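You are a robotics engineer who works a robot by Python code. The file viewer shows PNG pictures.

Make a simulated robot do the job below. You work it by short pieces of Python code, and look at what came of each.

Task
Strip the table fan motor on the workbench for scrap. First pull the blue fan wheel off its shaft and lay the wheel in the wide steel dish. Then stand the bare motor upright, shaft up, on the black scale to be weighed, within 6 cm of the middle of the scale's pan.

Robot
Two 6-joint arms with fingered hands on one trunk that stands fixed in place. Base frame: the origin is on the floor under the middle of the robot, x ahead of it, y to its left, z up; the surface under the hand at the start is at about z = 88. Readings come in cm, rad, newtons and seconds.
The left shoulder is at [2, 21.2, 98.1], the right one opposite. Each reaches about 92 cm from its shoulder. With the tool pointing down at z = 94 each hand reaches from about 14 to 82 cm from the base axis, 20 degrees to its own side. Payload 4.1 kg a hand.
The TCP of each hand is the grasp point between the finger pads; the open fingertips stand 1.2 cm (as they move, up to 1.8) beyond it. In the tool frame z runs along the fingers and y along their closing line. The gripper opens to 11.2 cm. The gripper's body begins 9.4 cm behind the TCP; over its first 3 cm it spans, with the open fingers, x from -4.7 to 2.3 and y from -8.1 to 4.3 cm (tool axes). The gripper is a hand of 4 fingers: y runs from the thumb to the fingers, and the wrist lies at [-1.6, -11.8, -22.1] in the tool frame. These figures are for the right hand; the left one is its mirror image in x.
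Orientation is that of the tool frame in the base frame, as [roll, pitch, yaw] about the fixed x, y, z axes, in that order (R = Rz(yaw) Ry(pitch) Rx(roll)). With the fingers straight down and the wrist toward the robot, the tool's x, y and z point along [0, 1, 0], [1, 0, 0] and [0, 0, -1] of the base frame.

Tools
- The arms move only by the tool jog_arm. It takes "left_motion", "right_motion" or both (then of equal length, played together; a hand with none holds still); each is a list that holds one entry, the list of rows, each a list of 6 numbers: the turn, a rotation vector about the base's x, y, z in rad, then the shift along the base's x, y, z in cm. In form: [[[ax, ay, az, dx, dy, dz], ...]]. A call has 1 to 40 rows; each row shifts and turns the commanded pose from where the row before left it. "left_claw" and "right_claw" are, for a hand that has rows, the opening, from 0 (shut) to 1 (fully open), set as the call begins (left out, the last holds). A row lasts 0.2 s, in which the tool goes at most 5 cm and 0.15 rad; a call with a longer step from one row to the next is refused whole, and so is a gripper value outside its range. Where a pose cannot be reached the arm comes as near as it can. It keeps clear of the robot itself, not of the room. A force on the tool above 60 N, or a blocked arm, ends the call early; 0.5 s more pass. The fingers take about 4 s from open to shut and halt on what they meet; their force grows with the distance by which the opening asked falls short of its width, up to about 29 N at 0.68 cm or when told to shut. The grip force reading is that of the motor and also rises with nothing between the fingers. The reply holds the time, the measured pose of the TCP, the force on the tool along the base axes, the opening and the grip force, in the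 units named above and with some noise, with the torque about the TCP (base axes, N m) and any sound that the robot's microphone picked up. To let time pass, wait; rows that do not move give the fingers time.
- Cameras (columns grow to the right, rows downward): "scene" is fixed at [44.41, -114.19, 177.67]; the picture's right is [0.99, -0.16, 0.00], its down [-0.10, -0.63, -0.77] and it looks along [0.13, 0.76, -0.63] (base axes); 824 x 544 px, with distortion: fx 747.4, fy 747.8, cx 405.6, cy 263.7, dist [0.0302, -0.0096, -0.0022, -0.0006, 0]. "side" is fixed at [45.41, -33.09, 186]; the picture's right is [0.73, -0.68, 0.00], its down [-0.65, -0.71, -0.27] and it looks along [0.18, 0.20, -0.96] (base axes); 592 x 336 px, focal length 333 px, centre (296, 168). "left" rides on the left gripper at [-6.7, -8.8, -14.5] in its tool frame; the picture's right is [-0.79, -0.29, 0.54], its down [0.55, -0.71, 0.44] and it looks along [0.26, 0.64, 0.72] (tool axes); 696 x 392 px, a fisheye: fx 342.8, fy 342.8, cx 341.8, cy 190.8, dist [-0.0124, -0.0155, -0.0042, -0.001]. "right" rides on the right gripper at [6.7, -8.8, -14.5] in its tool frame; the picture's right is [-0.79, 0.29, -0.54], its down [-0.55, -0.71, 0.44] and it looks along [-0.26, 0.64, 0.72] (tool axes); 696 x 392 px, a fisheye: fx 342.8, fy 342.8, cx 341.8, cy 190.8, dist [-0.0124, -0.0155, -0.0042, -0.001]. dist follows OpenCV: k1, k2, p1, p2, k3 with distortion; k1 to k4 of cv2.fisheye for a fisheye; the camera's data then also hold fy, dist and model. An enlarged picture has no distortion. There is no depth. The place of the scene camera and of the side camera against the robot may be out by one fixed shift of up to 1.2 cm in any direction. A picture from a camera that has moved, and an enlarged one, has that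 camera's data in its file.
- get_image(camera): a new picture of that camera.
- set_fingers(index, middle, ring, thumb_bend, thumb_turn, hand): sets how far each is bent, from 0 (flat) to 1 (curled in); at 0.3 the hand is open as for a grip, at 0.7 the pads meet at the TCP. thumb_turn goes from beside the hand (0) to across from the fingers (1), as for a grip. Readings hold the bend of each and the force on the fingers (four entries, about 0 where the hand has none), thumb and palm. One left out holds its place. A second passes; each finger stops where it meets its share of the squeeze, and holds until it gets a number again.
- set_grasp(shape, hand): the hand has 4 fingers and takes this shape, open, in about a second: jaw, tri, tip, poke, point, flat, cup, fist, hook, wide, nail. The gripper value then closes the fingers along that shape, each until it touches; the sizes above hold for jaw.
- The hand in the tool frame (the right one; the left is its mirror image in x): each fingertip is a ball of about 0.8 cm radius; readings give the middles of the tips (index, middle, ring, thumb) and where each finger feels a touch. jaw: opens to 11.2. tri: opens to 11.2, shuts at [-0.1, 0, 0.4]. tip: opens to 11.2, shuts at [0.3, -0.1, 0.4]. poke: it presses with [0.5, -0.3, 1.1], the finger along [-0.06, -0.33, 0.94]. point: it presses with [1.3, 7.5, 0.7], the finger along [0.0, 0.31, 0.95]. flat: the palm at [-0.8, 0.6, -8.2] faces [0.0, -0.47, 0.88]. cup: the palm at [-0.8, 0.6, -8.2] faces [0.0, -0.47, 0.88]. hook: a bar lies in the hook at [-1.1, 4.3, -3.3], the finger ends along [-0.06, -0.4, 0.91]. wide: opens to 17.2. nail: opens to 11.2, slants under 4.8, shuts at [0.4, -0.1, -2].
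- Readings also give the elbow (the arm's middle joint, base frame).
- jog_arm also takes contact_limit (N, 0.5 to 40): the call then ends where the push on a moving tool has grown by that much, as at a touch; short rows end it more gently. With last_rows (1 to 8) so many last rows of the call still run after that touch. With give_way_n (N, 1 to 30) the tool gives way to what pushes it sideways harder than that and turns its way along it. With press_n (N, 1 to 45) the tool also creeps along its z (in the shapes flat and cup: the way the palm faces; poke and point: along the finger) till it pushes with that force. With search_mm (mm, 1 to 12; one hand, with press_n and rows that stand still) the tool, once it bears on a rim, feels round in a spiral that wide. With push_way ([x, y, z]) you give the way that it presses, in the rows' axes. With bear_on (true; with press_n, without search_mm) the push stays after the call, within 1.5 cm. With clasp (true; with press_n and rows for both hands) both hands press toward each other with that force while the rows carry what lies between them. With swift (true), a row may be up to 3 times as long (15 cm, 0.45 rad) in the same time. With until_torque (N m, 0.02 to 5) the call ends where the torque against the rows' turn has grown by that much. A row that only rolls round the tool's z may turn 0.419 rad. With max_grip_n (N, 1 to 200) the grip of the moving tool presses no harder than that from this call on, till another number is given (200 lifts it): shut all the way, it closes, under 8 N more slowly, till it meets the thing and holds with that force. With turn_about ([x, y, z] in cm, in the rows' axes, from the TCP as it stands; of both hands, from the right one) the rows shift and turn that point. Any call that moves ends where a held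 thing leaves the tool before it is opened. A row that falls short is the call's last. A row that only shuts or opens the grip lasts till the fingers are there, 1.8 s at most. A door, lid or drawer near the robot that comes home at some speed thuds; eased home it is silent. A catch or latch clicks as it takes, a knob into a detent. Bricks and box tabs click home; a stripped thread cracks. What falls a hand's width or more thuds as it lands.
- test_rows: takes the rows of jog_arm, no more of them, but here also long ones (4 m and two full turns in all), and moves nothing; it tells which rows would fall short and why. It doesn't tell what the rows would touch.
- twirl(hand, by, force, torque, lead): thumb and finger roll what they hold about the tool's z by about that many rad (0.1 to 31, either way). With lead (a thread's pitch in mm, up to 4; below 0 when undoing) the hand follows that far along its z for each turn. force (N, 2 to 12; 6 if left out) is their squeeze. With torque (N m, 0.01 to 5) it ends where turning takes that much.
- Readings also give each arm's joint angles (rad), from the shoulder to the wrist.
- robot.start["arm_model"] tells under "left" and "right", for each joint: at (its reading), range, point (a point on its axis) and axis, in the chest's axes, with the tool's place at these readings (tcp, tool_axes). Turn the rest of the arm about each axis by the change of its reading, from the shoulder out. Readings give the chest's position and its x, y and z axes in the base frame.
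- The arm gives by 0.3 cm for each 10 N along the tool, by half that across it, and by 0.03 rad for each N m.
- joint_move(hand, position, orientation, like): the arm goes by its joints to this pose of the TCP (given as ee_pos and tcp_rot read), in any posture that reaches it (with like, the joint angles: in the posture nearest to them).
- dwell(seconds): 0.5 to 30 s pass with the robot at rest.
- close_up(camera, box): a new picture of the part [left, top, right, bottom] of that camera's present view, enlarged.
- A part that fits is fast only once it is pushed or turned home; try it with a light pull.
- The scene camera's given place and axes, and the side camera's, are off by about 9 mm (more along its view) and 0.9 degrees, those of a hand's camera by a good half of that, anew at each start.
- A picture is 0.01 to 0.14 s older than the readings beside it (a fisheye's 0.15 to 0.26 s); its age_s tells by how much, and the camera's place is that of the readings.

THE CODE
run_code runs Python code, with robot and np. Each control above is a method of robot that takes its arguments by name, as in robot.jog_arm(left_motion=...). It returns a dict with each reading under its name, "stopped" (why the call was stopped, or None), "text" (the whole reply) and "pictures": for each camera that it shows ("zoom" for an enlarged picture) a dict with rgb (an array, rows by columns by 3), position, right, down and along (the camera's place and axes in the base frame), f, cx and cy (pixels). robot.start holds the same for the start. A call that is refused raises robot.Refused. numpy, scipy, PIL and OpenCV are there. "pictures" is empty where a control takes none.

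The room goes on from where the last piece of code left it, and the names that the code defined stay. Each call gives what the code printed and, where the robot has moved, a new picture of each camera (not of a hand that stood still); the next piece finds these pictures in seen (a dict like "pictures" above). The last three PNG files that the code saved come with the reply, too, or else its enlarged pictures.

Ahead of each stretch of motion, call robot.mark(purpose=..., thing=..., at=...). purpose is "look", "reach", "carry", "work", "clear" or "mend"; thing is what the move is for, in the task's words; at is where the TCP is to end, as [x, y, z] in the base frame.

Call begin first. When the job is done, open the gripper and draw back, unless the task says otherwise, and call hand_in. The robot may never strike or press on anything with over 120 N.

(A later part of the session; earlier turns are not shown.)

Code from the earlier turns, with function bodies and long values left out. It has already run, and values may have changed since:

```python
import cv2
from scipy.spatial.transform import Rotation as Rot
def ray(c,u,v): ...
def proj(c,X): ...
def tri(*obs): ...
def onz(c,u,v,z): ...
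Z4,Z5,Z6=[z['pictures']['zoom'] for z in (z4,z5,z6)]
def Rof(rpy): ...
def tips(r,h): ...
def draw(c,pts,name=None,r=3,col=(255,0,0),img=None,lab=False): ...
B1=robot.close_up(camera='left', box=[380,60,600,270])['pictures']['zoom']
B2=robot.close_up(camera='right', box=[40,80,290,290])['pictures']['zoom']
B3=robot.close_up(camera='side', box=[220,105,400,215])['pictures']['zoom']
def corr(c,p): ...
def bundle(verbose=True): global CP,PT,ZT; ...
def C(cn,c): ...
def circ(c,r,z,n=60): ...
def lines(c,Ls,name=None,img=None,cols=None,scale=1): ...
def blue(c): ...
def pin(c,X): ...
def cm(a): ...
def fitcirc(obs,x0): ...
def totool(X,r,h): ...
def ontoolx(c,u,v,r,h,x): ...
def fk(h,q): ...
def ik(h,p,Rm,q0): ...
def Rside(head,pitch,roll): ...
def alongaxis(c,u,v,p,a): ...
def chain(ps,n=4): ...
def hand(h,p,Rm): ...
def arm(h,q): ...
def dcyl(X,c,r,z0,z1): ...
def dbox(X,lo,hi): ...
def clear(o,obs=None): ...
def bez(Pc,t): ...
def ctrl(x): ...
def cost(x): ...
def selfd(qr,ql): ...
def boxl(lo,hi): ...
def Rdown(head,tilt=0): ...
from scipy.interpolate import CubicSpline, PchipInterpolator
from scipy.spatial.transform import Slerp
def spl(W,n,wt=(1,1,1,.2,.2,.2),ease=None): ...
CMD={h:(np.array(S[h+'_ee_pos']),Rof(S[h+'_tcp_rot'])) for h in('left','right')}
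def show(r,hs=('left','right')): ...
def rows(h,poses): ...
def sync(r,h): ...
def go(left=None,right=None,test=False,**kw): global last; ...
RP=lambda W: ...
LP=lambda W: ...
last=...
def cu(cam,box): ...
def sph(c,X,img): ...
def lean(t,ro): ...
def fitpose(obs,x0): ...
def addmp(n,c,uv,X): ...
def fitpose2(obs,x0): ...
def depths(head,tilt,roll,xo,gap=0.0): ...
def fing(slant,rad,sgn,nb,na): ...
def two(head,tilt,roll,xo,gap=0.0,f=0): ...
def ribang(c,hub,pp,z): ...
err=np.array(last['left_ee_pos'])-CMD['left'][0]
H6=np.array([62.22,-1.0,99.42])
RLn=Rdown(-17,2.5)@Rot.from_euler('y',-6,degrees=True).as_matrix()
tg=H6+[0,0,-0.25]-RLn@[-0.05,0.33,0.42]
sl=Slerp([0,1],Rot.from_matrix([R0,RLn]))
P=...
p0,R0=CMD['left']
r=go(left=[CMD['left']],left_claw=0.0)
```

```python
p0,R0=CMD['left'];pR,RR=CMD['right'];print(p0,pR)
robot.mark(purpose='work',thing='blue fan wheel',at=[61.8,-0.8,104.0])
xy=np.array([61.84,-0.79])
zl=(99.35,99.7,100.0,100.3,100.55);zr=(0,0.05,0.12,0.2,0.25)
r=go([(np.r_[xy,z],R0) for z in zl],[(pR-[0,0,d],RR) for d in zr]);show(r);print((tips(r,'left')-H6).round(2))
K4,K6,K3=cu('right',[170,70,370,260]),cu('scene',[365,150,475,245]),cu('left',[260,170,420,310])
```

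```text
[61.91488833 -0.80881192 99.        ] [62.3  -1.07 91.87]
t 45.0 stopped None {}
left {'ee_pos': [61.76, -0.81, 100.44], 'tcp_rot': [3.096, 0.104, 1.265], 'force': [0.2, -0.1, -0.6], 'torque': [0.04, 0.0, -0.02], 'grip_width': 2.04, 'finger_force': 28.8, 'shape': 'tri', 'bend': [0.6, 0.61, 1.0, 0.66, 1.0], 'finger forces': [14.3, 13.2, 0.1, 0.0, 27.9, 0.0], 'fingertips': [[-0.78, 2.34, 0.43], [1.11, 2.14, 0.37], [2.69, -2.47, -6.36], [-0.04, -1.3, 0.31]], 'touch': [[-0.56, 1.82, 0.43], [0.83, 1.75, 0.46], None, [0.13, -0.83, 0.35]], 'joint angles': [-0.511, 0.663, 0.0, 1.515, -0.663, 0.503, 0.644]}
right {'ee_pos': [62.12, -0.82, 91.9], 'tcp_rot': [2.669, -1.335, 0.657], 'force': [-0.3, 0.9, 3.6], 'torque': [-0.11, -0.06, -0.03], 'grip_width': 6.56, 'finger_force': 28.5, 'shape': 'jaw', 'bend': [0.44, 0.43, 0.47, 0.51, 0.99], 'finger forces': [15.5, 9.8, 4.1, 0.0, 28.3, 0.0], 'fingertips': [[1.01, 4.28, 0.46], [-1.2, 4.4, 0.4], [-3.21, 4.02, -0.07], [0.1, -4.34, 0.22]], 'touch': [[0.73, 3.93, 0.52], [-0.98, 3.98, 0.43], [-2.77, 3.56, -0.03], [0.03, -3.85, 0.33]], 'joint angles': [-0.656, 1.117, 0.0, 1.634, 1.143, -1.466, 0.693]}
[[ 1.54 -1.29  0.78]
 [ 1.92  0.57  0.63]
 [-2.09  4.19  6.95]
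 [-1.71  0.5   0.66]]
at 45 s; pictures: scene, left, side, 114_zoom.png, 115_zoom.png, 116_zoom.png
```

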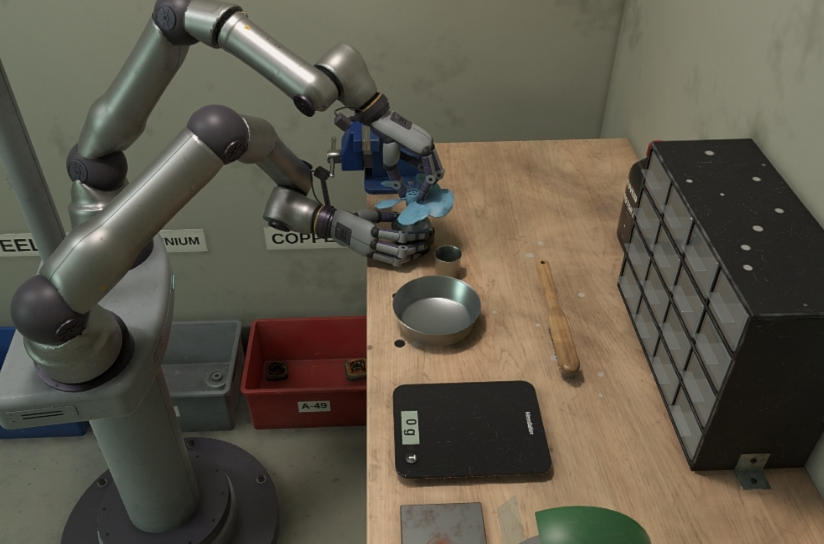

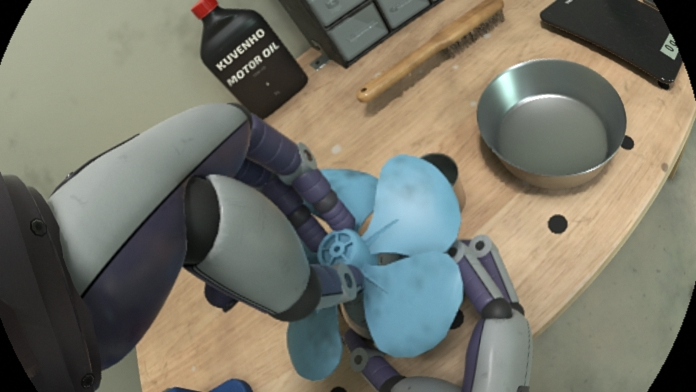

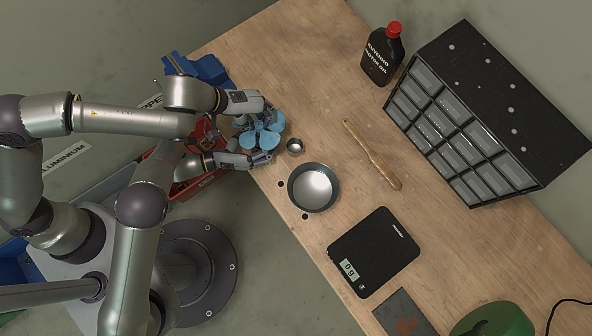

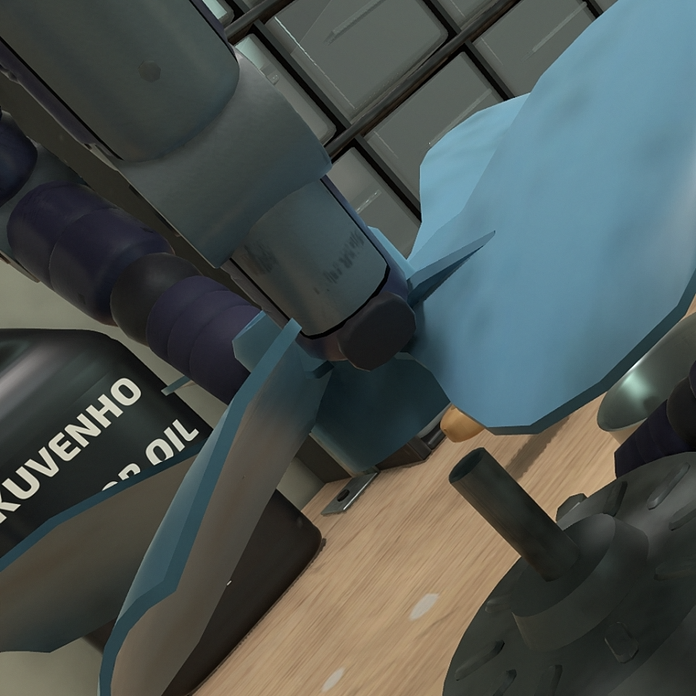

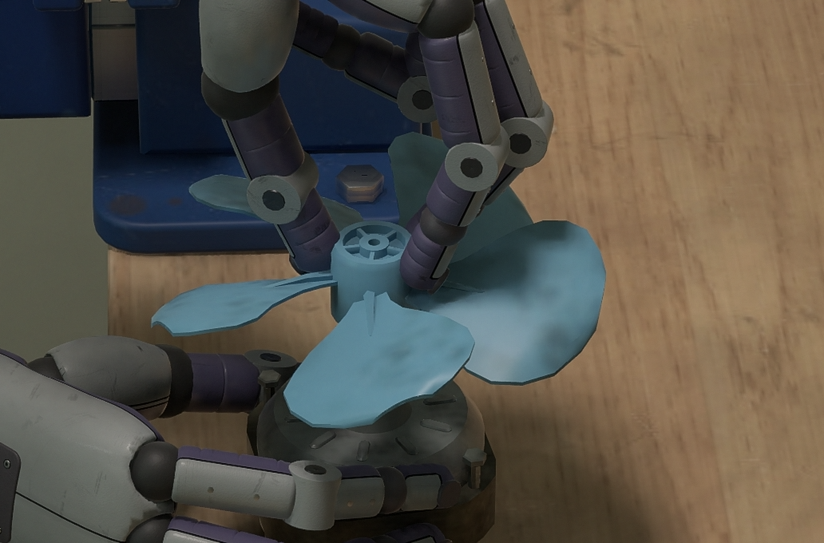

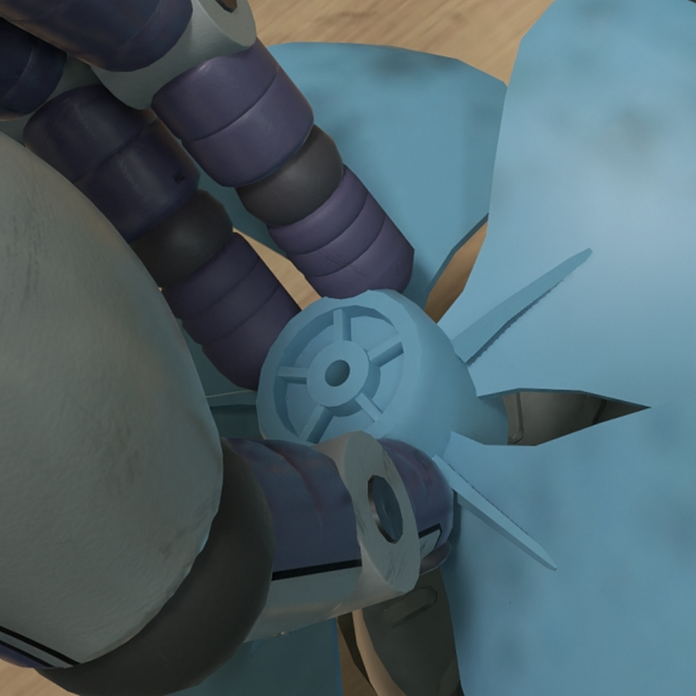

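```python
LG=dict(last)
b1,b2,b3,z5c,z6c=C('left',B1),C('right',B2),C('side',B3),C('scene',Z5),C('side',Z6)
DI,e=fitcirc([(b1,[(234,182),(440,48),(529,115),(330,250)]),(b2,[(419,345),(525,258),(657,368),(548,460)]),(b3,[(226,255),(306,173),(387,255)]),(z5c,[(240,158),(333,95),(425,158),(333,219)])],[64,-20,92,8]);print('dish',DI,e)
print('dish floor r',[np.linalg.norm(onz(c,u,v,88.05)[:2]-DI[:2]).round(2) for c,u,v in((b2,525,305),(b2,443,365),(b2,620,385),(b3,304,201),(z5c,333,142))])
SCc=np.array([onz(z5c,u,v,89.76) for u,v in [(239,322),(532,313),(577,509),(247,517)]]);print(SCc,SCc.mean(0),'display',onz(z5c,293,412,89.76))
k6,k3=C('scene',K6),C('left',K3)
Hn=onz(k6,374,242,100.38);print(Hn,tri((k6,374,242),(k3,337,373)),totool(Hn,last,'left'))
HT=totool([62.26,-1.02,100.38],last,'left');print(HT)
qr,ql=np.array(last['right_joint angles']),np.array(last['left_joint angles'])
RLw=CMD['left'][1]
for z in (93,96,97.5):
  for dh in (0,-8):
    Rw=Rot.from_euler('z',dh,degrees=True).as_matrix()@RLw
    q,e=ik('left',np.r_[DI[:2],z]-Rw@HT,Rw,ql);print(z,dh,q.round(2),round(e,2),selfd(qr,q))
qld=q
for hd in (10,0,-10):
  for z in (97,94):
    q,e=ik('right',np.array([64,-47,z]),Rside(hd,12.5,6),qr);print(hd,z,q.round(2),round(e,2),selfd(q,qld),clear(arm('right',q),['bench','dish','scale']))
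```

```text
dish [ 62.93 -22.79  92.09   7.46] 0.07
dish floor r [np.float64(5.98), np.float64(5.87), np.float64(6.06), np.float64(5.8), np.float64(5.96)]
[[ 53.36 -37.34  89.76]
 [ 75.08 -39.74  89.76]
 [ 73.33 -56.81  89.76]
 [ 51.67 -54.18  89.76]] [ 63.36   -47.0175  89.76  ] display [ 56.02 -46.14  89.76]
[ 62.26  -1.15 100.38] (array([ 62.3 ,  -1.05, 100.35]), [0.05, 0.05]) [-0.17  0.58  0.1 ]
[-0.04  0.54  0.09]
93 0 [-0.75  1.15  0.    1.01 -0.75  0.64  0.9 ] 0.0 (-7.4, 'fore', 'fore')
93 -8 [-0.73  1.15  0.    0.96 -0.57  0.62  0.62] 0.0 (-6.9, 'fore', 'fore')
96 0 [-0.77  1.15  0.    0.91 -0.66  0.74  0.81] 0.0 (-7.0, 'fore', 'fore')
96 -8 [-0.75  1.15  0.    0.85 -0.51  0.72  0.55] 0.0 (-6.6, 'fore', 'fore')
97.5 0 [-0.77  1.15  0.    0.84 -0.63  0.79  0.77] 0.0 (-7.0, 'fore', 'fore')
97.5 -8 [-0.75  1.16  0.    0.78 -0.48  0.78  0.52] 0.0 (-6.5, 'fore', 'fore')
10 97 [ 0.27  0.58  0.    1.96  0.25 -1.03  0.91] 0.0 (11.8, 'wrist', 'cam') {'bench': (5.4, 'ring'), 'dish': (10.3, 'thumb'), 'scale': (3.4, 'ring')}
10 94 [ 0.29  0.65  0.    1.96  0.21 -1.1   0.94] 0.0 (13.0, 'fore', 'cam') {'bench': (2.4, 'ring'), 'dish': (9.6, 'thumb'), 'scale': (0.4, 'ring')}
0 97 [ 0.19  0.62  0.    1.9   0.52 -1.12  0.78] 0.0 (8.5, 'fore', 'cam') {'bench': (5.4, 'ring'), 'dish': (10.2, 'thumb'), 'scale': (3.4, 'ring')}
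0 94 [ 0.21  0.69  0.    1.9   0.48 -1.18  0.83] 0.0 (9.6, 'fore', 'cam') {'bench': (2.4, 'ring'), 'dish': (9.5, 'wrist'), 'scale': (0.4, 'ring')}
-10 97 [ 0.12  0.67  0.    1.8   0.75 -1.21  0.68] 0.0 (5.2, 'fore', 'cam') {'bench': (5.4, 'ring'), 'dish': (9.4, 'wrist'), 'scale': (3.4, 'ring')}
-10 94 [ 0.14  0.74  0.    1.8   0.71 -1.25  0.74] 0.0 (6.5, 'fore', 'cam') {'bench': (2.4, 'ring'), 'dish': (6.8, 'wrist'), 'scale': (0.4, 'ring')}
at 45 s; pictures: none, as the robot has not moved
```

```python
pL,RLw=CMD['left'];pR,RR=CMD['right']
SC=np.array([64.2,-47.1])
n=26
WRc=[np.r_[pR,10,12.5,6],[62.25,-1.2,95,10,12.5,6],[62.0,-3.8,98.3,10,12.5,6],[62,-14,99,10,12.5,6],[63,-34,98.8,9,12.5,6],[64.2,-47.1,97.0,8,12.5,6]]
PR=np.vstack([spl(WRc,n-3,ease='both')]+[WRc[-1]]*3)
tD=np.r_[DI[:2],96.6]-RLw@HT
tl_=np.arange(1,n+1)
zL=PchipInterpolator([0,1,2,3,5,8,11,15,20,26],[pL[2],102.2,104,105.8,108.3,108.6,107.5,104,99.5,tD[2]])(tl_)
u=np.clip((tl_-8)/17,0,1);u=3*u**2-2*u**3
PLc=[(np.r_[pL[:2]+(tD[:2]-pL[:2])*a,z],RLw) for a,z in zip(u,zL)]
q,q2=qr,ql
for w,(l,Rl) in zip(PR,PLc):
    q,e=ik('right',w[:3],Rside(*w[3:]),q);q2,e2=ik('left',l,Rl,q2)
    hub=l+Rl@HT;Xr=np.vstack(list(arm('right',q).values())+[np.r_[w[:2],w[2]+4.6,0.4][None]])
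    mb=np.c_[circ(w,4.0,w[2]-4.3,24),np.zeros(24)]
    print(w[:3].round(1),l.round(1),q[4:].round(2),round(e+e2,2),selfd(q,q2),'wheel',(dcyl(Xr,hub,7.4,hub[2]-3.1,hub[2]+.4)-Xr[:,3]).min().round(1),'hand',min(clear(arm('right',q),['cup','dish','scale']).values()),'motor',min(clear({'m':mb},['cup','dish','scale']).values()))
print(go(PLc,RP(PR),test=True)['text'])
```

```text
[62.3 -1.1 92.4] [ 61.8  -0.8 102.2] [ 1.15 -1.45  0.68] 0.0 (5.1, 'thumb', 'thumb') wheel 1.6 hand (1.2, 'mid') motor (3.9, 'm')
[62.3 -1.1 93.6] [ 61.8  -0.8 104. ] [ 1.16 -1.44  0.66] 0.0 (5.7, 'thumb', 'thumb') wheel 2.2 hand (1.2, 'mid') motor (3.9, 'm')
[62.2 -1.2 95.1] [ 61.8  -0.8 105.8] [ 1.17 -1.44  0.63] 0.0 (6.0, 'thumb', 'thumb') wheel 2.6 hand (1.7, 'ring') motor (3.8, 'm')
[62.1 -2.  96.9] [ 61.8  -0.8 107.4] [ 1.17 -1.43  0.61] 0.0 (5.9, 'thumb', 'thumb') wheel 2.4 hand (1.9, 'ring') motor (3.2, 'm')
[62.  -3.7 98.3] [ 61.8  -0.8 108.3] [ 1.16 -1.42  0.6 ] 0.0 (5.9, 'thumb', 'thumb') wheel 1.9 hand (2.8, 'ring') motor (2.3, 'm')
[62.  -5.7 98.6] [ 61.8  -0.8 108.5] [ 1.13 -1.41  0.62] 0.0 (6.2, 'cam', 'thumb') wheel 1.7 hand (3.3, 'ring') motor (1.7, 'm')
[62.  -8.2 98.8] [ 61.8  -0.8 108.6] [ 1.09 -1.4   0.64] 0.0 (6.3, 'cam', 'thumb') wheel 1.6 hand (3.0, 'ring') motor (1.8, 'm')
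[ 62.  -11.2  99. ] [ 61.8  -0.8 108.6] [ 1.04 -1.39  0.67] 0.0 (7.3, 'cam', 'thumb') wheel 3.0 hand (3.1, 'ring') motor (2.0, 'm')
[ 62.  -14.2  99. ] [ 61.8  -1.  108.4] [ 0.98 -1.38  0.7 ] 0.0 (8.9, 'cam', 'thumb') wheel 5.0 hand (3.2, 'ring') motor (2.0, 'm')
[ 62.  -17.2  99. ] [ 61.9  -1.6 108. ] [ 0.92 -1.37  0.72] 0.0 (10.5, 'cam', 'thumb') wheel 5.5 hand (3.2, 'ring') motor (2.4, 'm')
[ 62.1 -20.2  99. ] [ 61.9  -2.6 107.5] [ 0.86 -1.35  0.74] 0.0 (11.6, 'wrist', 'thumb') wheel 6.3 hand (3.2, 'ring') motor (2.4, 'm')
[ 62.3 -23.3  99. ] [ 61.9  -3.8 106.8] [ 0.8  -1.33  0.75] 0.0 (12.2, 'wrist', 'thumb') wheel 6.9 hand (3.1, 'ring') motor (2.4, 'm')
[ 62.5 -26.3  98.9] [ 62.   -5.3 105.9] [ 0.74 -1.3   0.76] 0.0 (12.8, 'wrist', 'thumb') wheel 7.6 hand (4.0, 'ring') motor (2.3, 'm')
[ 62.7 -29.3  98.9] [ 62.  -7. 105.] [ 0.68 -1.27  0.77] 0.0 (13.1, 'fore', 'cam') wheel 8.3 hand (5.0, 'thumb') motor (2.3, 'm')
[ 62.9 -32.2  98.8] [ 62.1  -8.8 104. ] [ 0.62 -1.24  0.78] 0.0 (13.1, 'fore', 'cam') wheel 9.0 hand (5.0, 'thumb') motor (2.2, 'm')
[ 63.1 -34.9  98.8] [ 62.1 -10.7 103.1] [ 0.56 -1.2   0.79] 0.0 (12.9, 'fore', 'cam') wheel 9.6 hand (4.9, 'thumb') motor (2.3, 'm')
[ 63.3 -37.4  98.6] [ 62.2 -12.6 102.1] [ 0.51 -1.17  0.81] 0.0 (12.7, 'fore', 'cam') wheel 10.1 hand (4.8, 'thumb') motor (3.7, 'm')
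[ 63.5 -39.8  98.3] [ 62.2 -14.5 101.1] [ 0.46 -1.14  0.82] 0.0 (12.5, 'fore', 'cam') wheel 10.5 hand (4.7, 'ring') motor (3.9, 'm')
[ 63.7 -41.9  98. ] [ 62.3 -16.4 100.2] [ 0.41 -1.11  0.84] 0.0 (12.1, 'wrist', 'cam') wheel 10.8 hand (4.4, 'ring') motor (3.6, 'm')
[ 63.8 -43.7  97.6] [ 62.3 -18.   99.5] [ 0.37 -1.09  0.85] 0.0 (11.9, 'fore', 'cam') wheel 10.9 hand (4.0, 'ring') motor (3.2, 'm')
[ 64.  -45.2  97.4] [ 62.3 -19.5  98.9] [ 0.34 -1.07  0.86] 0.0 (11.6, 'fore', 'cam') wheel 10.9 hand (3.8, 'ring') motor (3.0, 'm')
[ 64.1 -46.3  97.1] [ 62.4 -20.8  98.3] [ 0.32 -1.05  0.87] 0.0 (11.2, 'fore', 'cam') wheel 10.8 hand (3.5, 'ring') motor (2.7, 'm')
[ 64.2 -47.1  97. ] [ 62.4 -21.8  97.8] [ 0.3  -1.04  0.88] 0.0 (10.8, 'fore', 'cam') wheel 10.6 hand (3.4, 'ring') motor (2.6, 'm')
[ 64.2 -47.1  97. ] [ 62.4 -22.4  97.3] [ 0.3  -1.04  0.88] 0.0 (10.1, 'wrist', 'cam') wheel 10.0 hand (3.4, 'ring') motor (2.6, 'm')
[ 64.2 -47.1  97. ] [ 62.4 -22.6  97. ] [ 0.3  -1.04  0.88] 0.0 (9.8, 'wrist', 'cam') wheel 9.7 hand (3.4, 'ring') motor (2.6, 'm')
[ 64.2 -47.1  97. ] [ 62.4 -22.6  96.7] [ 0.3  -1.04  0.88] 0.0 (9.6, 'wrist', 'cam') wheel 9.7 hand (3.4, 'ring') motor (2.6, 'm')
every row is in reach
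left fingertips at the last pose, as now bent (base frame): [[64.3, -24.0, 96.3], [64.6, -22.2, 96.1], [60.6, -18.6, 102.5], [61.1, -22.2, 96.2]]
right fingertips at the last pose, as now bent (base frame): [[65.5, -50.9, 98.4], [65.0, -51.4, 96.4], [64.2, -51.3, 94.4], [63.8, -42.6, 96.7]]
at 45 s; pictures: scene, side
```

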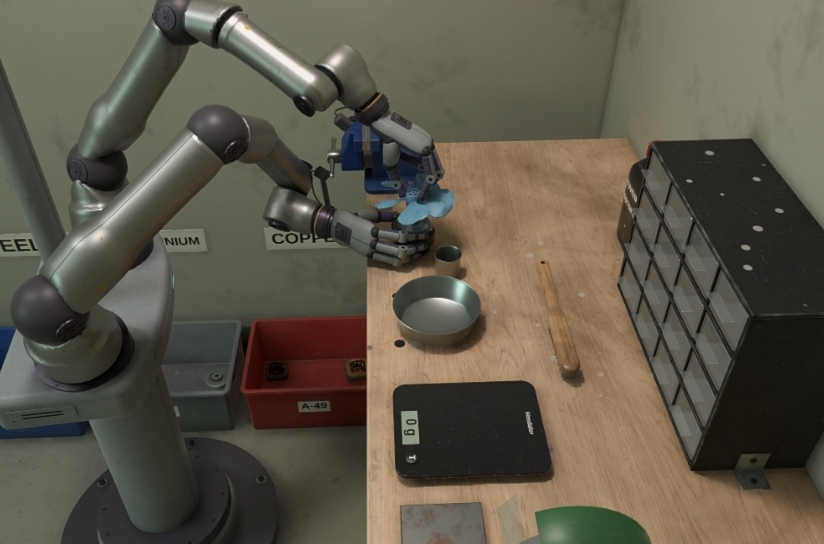

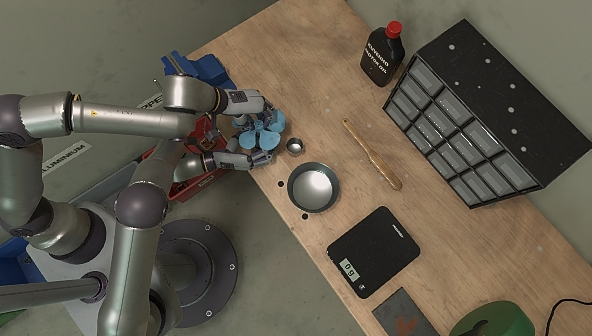

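```python
robot.mark(purpose='carry',thing='blue fan wheel',at=[float(x) for x in (tD-[0,0,3.8]).round(1)])
PR2=PR.copy();PR2[4:18,2]+=0.25
PL2=[(p+[0,0,0.25 if 3<=i<12 else 0],R_) for i,(p,R_) in enumerate(PLc)]
first=np.r_[pR[:2],92.0,10,12.5,6]
r=go([(np.r_[pL[:2],101.3],RLw)]+PL2[:2],RP([first,PR2[0]+[0,0,.2,0,0,0],PR2[1]]));show(r)
ff=r['right_finger forces']
if not r['stopped'] and r['right_force'][2]<-6.5 and ff[4]>24 and min(ff[:3])>2.5 and r['left_finger forces'][4]>20:
    r=go(PL2[2:],RP(PR2[2:]));show(r)
M1,M2,M3=cu('scene',[370,235,510,360]),cu('side',[270,145,360,225]),cu('left',[260,130,500,392])
```

```text
t 46.1 stopped None {}
left {'ee_pos': [61.76, -0.91, 103.95], 'tcp_rot': [3.098, 0.103, 1.265], 'force': [0.5, -0.2, -0.7], 'torque': [-0.01, 0.0, -0.02], 'grip_width': 2.04, 'finger_force': 28.9, 'shape': 'tri', 'bend': [0.6, 0.61, 1.0, 0.66, 1.0], 'finger forces': [14.3, 13.1, 0.1, 0.0, 28.0, 0.1], 'fingertips': [[-0.78, 2.34, 0.43], [1.11, 2.14, 0.37], [2.69, -2.47, -6.36], [-0.04, -1.3, 0.31]], 'touch': [[-0.53, 1.87, 0.43], [0.79, 1.75, 0.38], None, [0.09, -0.89, 0.45]], 'joint angles': [-0.538, 0.651, 0.0, 1.403, -0.564, 0.618, 0.545]}
right {'ee_pos': [62.1, -0.89, 93.79], 'tcp_rot': [2.696, -1.333, 0.631], 'force': [0.3, -0.1, -7.7], 'torque': [0.03, -0.02, -0.01], 'grip_width': 6.53, 'finger_force': 28.7, 'shape': 'jaw', 'bend': [0.45, 0.43, 0.46, 0.51, 1.0], 'finger forces': [13.4, 9.3, 5.5, 0.1, 27.5, 0.0], 'fingertips': [[1.03, 4.23, 0.52], [-1.2, 4.4, 0.4], [-3.24, 4.09, 0.0], [-0.31, -4.41, 0.33]], 'touch': [[0.8, 3.83, 0.5], [-1.04, 3.93, 0.48], [-2.82, 3.67, 0.07], [-0.24, -3.81, 0.19]], 'joint angles': [-0.667, 1.073, 0.0, 1.644, 1.159, -1.45, 0.66]}
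t 51.4 stopped None {}
left {'ee_pos': [62.35, -22.7, 96.57], 'tcp_rot': [3.098, 0.103, 1.265], 'force': [-0.1, -0.6, -0.6], 'torque': [0.0, -0.01, -0.02], 'grip_width': 2.02, 'finger_force': 29.0, 'shape': 'tri', 'bend': [0.6, 0.61, 1.0, 0.66, 1.0], 'finger forces': [13.2, 14.7, 0.0, 0.1, 28.5, 0.1], 'fingertips': [[-0.75, 2.24, 0.4], [1.15, 2.06, 0.23], [2.69, -2.47, -6.36], [0.02, -1.42, 0.3]], 'touch': [[-0.56, 1.89, 0.45], [0.95, 1.59, 0.41], None, [0.11, -0.9, 0.33]], 'joint angles': [-0.77, 1.147, 0.0, 0.885, -0.651, 0.754, 0.792]}
right {'ee_pos': [64.11, -46.96, 97.02], 'tcp_rot': [2.688, -1.331, 0.601], 'force': [-0.2, 0.4, -8.6], 'torque': [0.0, -0.02, 0.01], 'grip_width': 6.48, 'finger_force': 29.0, 'shape': 'jaw', 'bend': [0.45, 0.44, 0.47, 0.51, 0.99], 'finger forces': [13.3, 9.5, 4.9, 0.0, 26.9, 0.0], 'fingertips': [[0.96, 4.23, 0.43], [-1.2, 4.4, 0.4], [-3.2, 3.98, 0.02], [-0.02, -4.4, 0.28]], 'touch': [[0.83, 3.83, 0.52], [-1.01, 4.02, 0.51], [-2.88, 3.58, 0.08], [-0.07, -4.0, 0.28]], 'joint angles': [0.25, 0.592, 0.0, 1.943, 0.305, -1.052, 0.878]}
at 51 s; pictures: scene, right, left, side, 122_zoom.png, 123_zoom.png, 124_zoom.png
```

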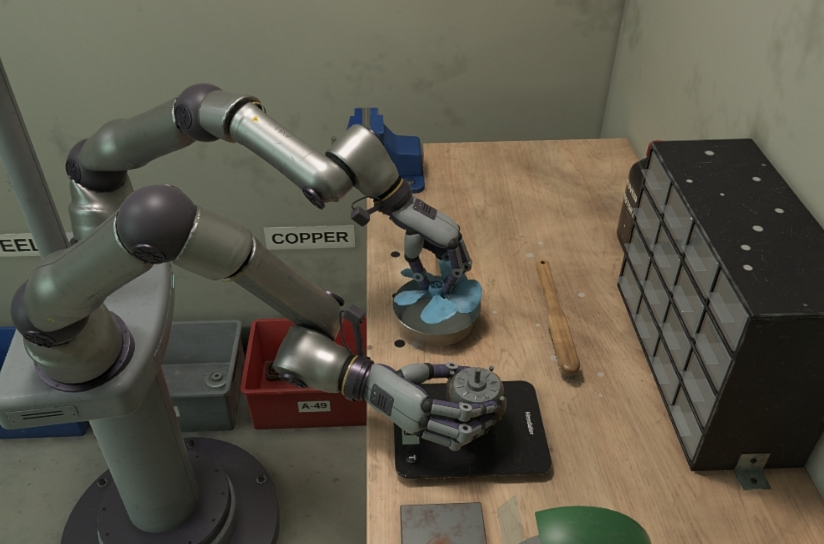

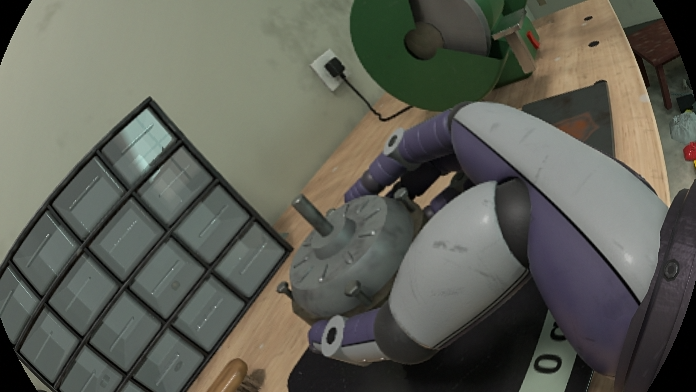

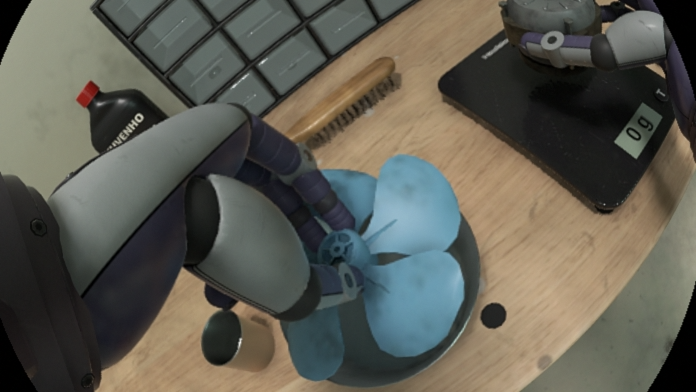

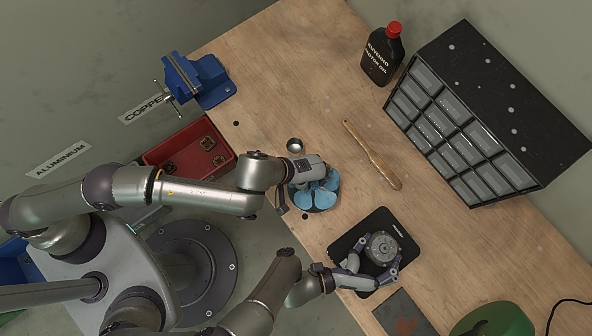

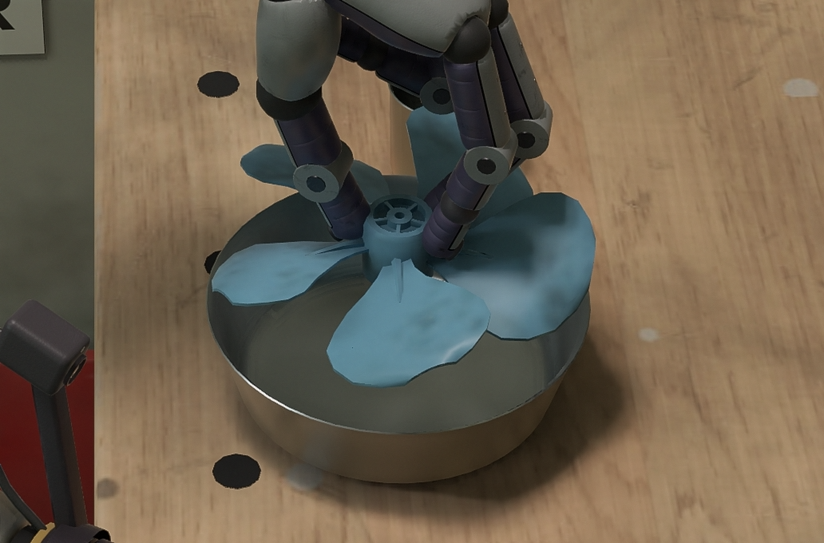

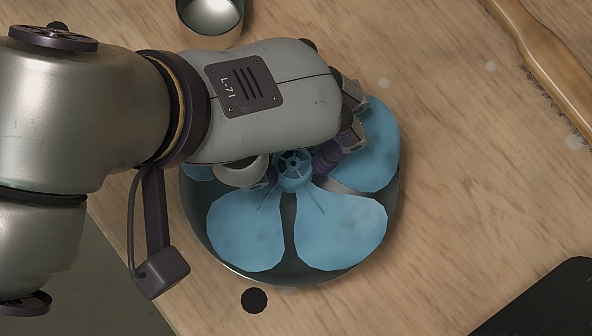

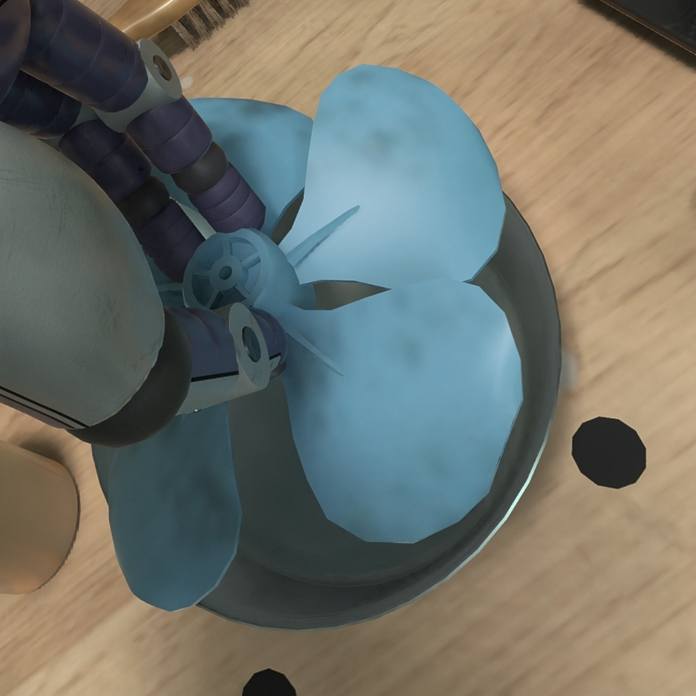

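```python
m1,m2,m3=C('scene',M1),C('side',M2),C('left',M3)
print('hub',tri((m1,399,216),(m2,293,163),(m3,225,272)),'pred',np.array(last['left_ee_pos'])+Rof(last['left_tcp_rot'])@HT)
print('dish',fitcirc([(m1,[(208,300),(265,402),(400,434),(520,407),(591,315),(260,212)]),(m3,[(560,340),(530,475),(440,587),(310,629),(200,607),(530,230)]),(m2,[(179,175),(215,258),(290,287),(370,255),(404,185)])],DI),DI)
```

```text
hub (array([ 62.91, -22.78,  96.45]), [0.04, 0.03, 0.07]) pred [ 62.85416595 -22.90804551  96.50808261]
dish (array([ 63.05, -22.71,  92.05,   7.53]), np.float64(0.27)) [ 62.93 -22.79  92.09   7.46]
at 51 s; pictures: none, as the robot has not moved
```

```python
p0,R0=CMD['left'];xy=p0[:2]+[0.0,0.03]
zs=[95.9,95.0,94.3,93.9,93.6,93.35,93.1,92.9,92.7,92.5,92.3,92.1,91.9,91.7,91.5,91.3,91.1]
r=go(left=[(np.r_[xy,z],R0) for z in zs],contact_limit=2.5);show(r)
M1,M2,M3=cu('scene',[370,235,510,360]),cu('side',[270,145,360,225]),cu('left',[260,130,500,392])
```

```text
t 53.0 stopped stopped in row 4 (left hand): the force on the tool changed by as much as was asked; the commanded pose now lies on the row's line, as far along as the tool got {}
left {'ee_pos': [62.34, -22.52, 94.74], 'tcp_rot': [3.099, 0.104, 1.266], 'force': [-0.1, 0.3, 1.8], 'torque': [0.03, 0.09, 0.02], 'grip_width': 2.01, 'finger_force': 28.6, 'shape': 'tri', 'bend': [0.6, 0.61, 1.0, 0.66, 1.0], 'finger forces': [13.7, 14.5, 0.1, 0.0, 30.7, 0.1], 'fingertips': [[-0.8, 2.38, 0.44], [1.1, 2.07, 0.37], [2.69, -2.47, -6.36], [-0.02, -1.31, 0.3]], 'touch': [[-0.58, 1.86, 0.42], [0.76, 1.66, 0.41], None, [0.06, -0.93, 0.37]], 'joint angles': [-0.759, 1.143, 0.0, 0.962, -0.696, 0.693, 0.848]}
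right {'ee_pos': [64.11, -46.96, 97.02], 'tcp_rot': [2.688, -1.331, 0.601], 'force': [0.5, 0.3, -8.8], 'torque': [0.04, -0.03, 0.0], 'grip_width': 6.48, 'finger_force': 29.1, 'shape': 'jaw', 'bend': [0.45, 0.44, 0.47, 0.51, 0.99], 'finger forces': [13.1, 9.9, 5.0, 0.0, 27.3, 0.0], 'fingertips': [[0.96, 4.23, 0.43], [-1.2, 4.4, 0.4], [-3.2, 3.98, 0.02], [-0.02, -4.4, 0.28]], 'touch': [[0.76, 3.85, 0.52], [-1.0, 4.05, 0.58], [-2.9, 3.62, 0.05], [-0.1, -3.95, 0.34]], 'joint angles': [0.25, 0.592, 0.0, 1.943, 0.305, -1.052, 0.878]}
at 53 s; pictures: scene, left, side, 127_zoom.png, 128_zoom.png, 129_zoom.png
```

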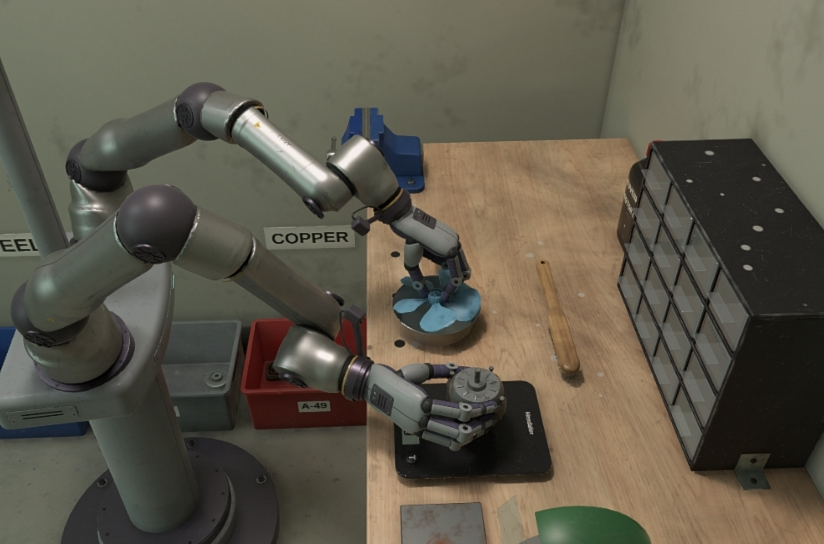

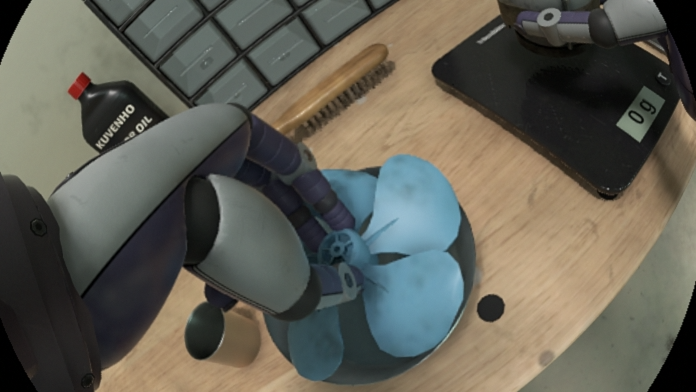

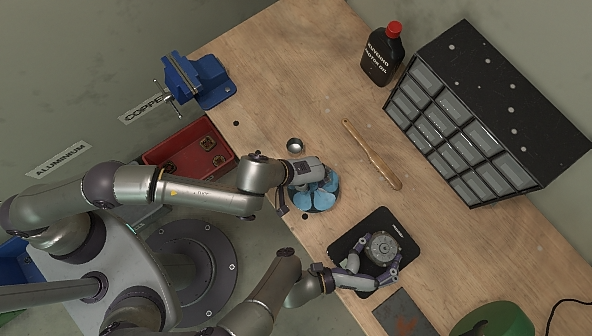

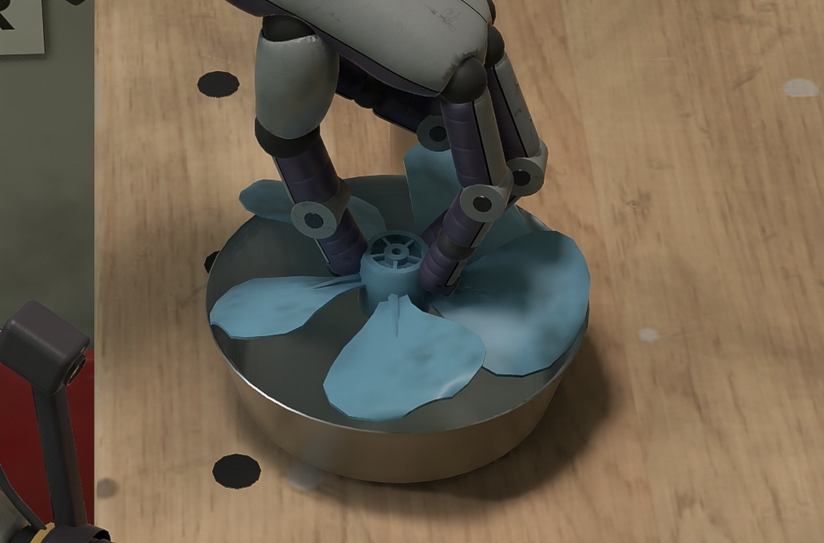

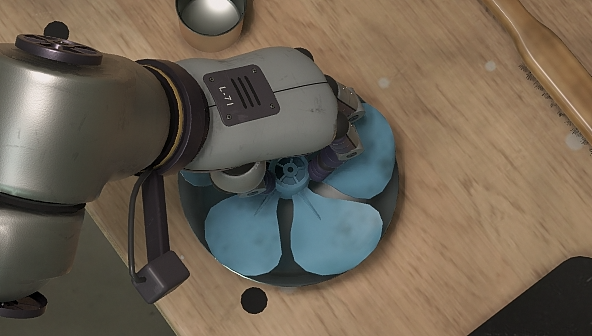

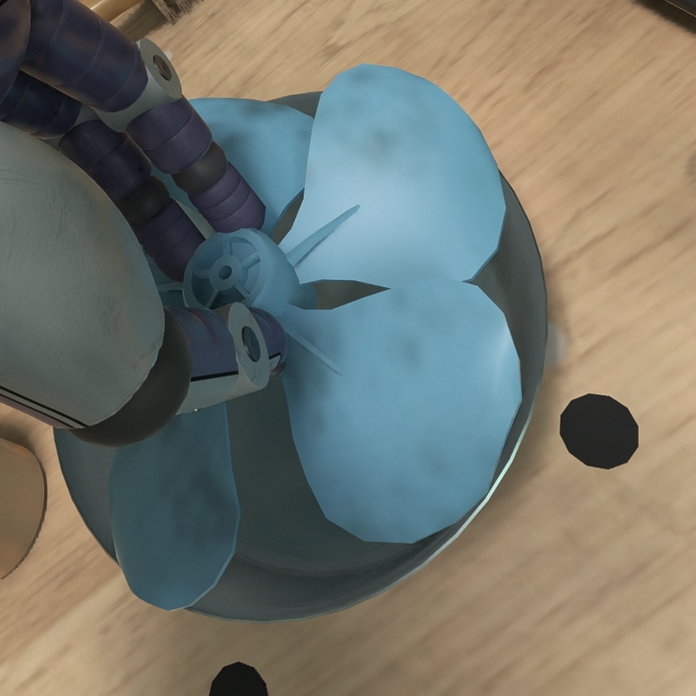

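```python
m1,m2,m3=C('scene',M1),C('side',M2),C('left',M3)
Hd,e=tri((m1,396,251),(m2,290,169),(m3,225,272));print(Hd,e)
# blade outline from the first, upright views: fit a closed 3D curve to the silhouettes
def sdf(c):
    m=blue(c);m=cv2.morphologyEx(m,cv2.MORPH_OPEN,np.ones((3,3)))
    return cv2.distanceTransform(1-m,cv2.DIST_L2,5)-cv2.distanceTransform(m,cv2.DIST_L2,5)
from scipy.ndimage import map_coordinates
def outline(cs,hub,angs):
    out=[];SD=[sdf(c) for c in cs]
    rr,zz=np.meshgrid(np.arange(5.5,8,0.02),np.arange(-3.3,0.6,0.02))
    for a in angs:
        X=np.c_[hub[0]+rr.ravel()*np.cos(np.radians(a)),hub[1]+rr.ravel()*np.sin(np.radians(a)),hub[2]+zz.ravel()]
        E=0
        for c,s in zip(cs,SD):
            p=pin(c,X);k=np.linalg.norm(hub-c['position'])/c['f'];E=E+(map_coordinates(s,[p[:,1],p[:,0]],order=1,mode='nearest')*k)**2
        i=E.argmin();out.append((a,rr.ravel()[i].round(2),zz.ravel()[i].round(2),np.sqrt(E[i]).round(2)))
    return np.array(out)
print(outline([m1,m2,m3],Hd,range(160,210,6)))
print(outline([m1,m2,m3],Hd,range(232,282,6)))
N1=C('scene',cu('scene',[385,265,490,350]));N2=C('side',cu('side',[283,158,345,218]));N3=C('left',cu('left',[390,240,500,385]))
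for n_,c in zip('abc',(N1,N2,N3)):
    lines(c,[circ(DI,DI[3],DI[2],120)],n_+'.png',scale=1.5 if n_!='b' else 2.2)
```

```text
[ 62.83 -22.78  94.66] [0.04, 0.02, 0.04]
[[ 1.60e+02  5.72e+00 -2.48e+00  5.00e-02]
 [ 1.66e+02  6.36e+00 -2.36e+00  6.00e-02]
 [ 1.72e+02  6.78e+00 -2.24e+00  1.30e-01]
 [ 1.78e+02  7.10e+00 -1.92e+00  1.20e-01]
 [ 1.84e+02  7.34e+00 -1.62e+00  1.30e-01]
 [ 1.90e+02  7.58e+00 -1.10e+00  3.00e-02]
 [ 1.96e+02  7.52e+00 -1.08e+00  1.00e-02]
 [ 2.02e+02  7.42e+00 -9.60e-01  1.90e-01]
 [ 2.08e+02  7.24e+00 -6.40e-01  1.90e-01]]
[[ 2.32e+02  5.92e+00 -2.12e+00  3.00e-02]
 [ 2.38e+02  6.94e+00 -3.40e-01  6.00e-02]
 [ 2.44e+02  6.80e+00 -2.52e+00  1.30e-01]
 [ 2.50e+02  7.14e+00 -2.26e+00  9.00e-02]
 [ 2.56e+02  7.30e+00 -2.06e+00  1.10e-01]
 [ 2.62e+02  7.46e+00 -1.66e+00  6.00e-02]
 [ 2.68e+02  7.46e+00 -1.00e+00  8.00e-02]
 [ 2.74e+02  7.48e+00 -7.80e-01  5.00e-02]
 [ 2.80e+02  7.32e+00 -5.60e-01  4.00e-02]]
at 53 s; pictures: a.png, b.png, c.png
```

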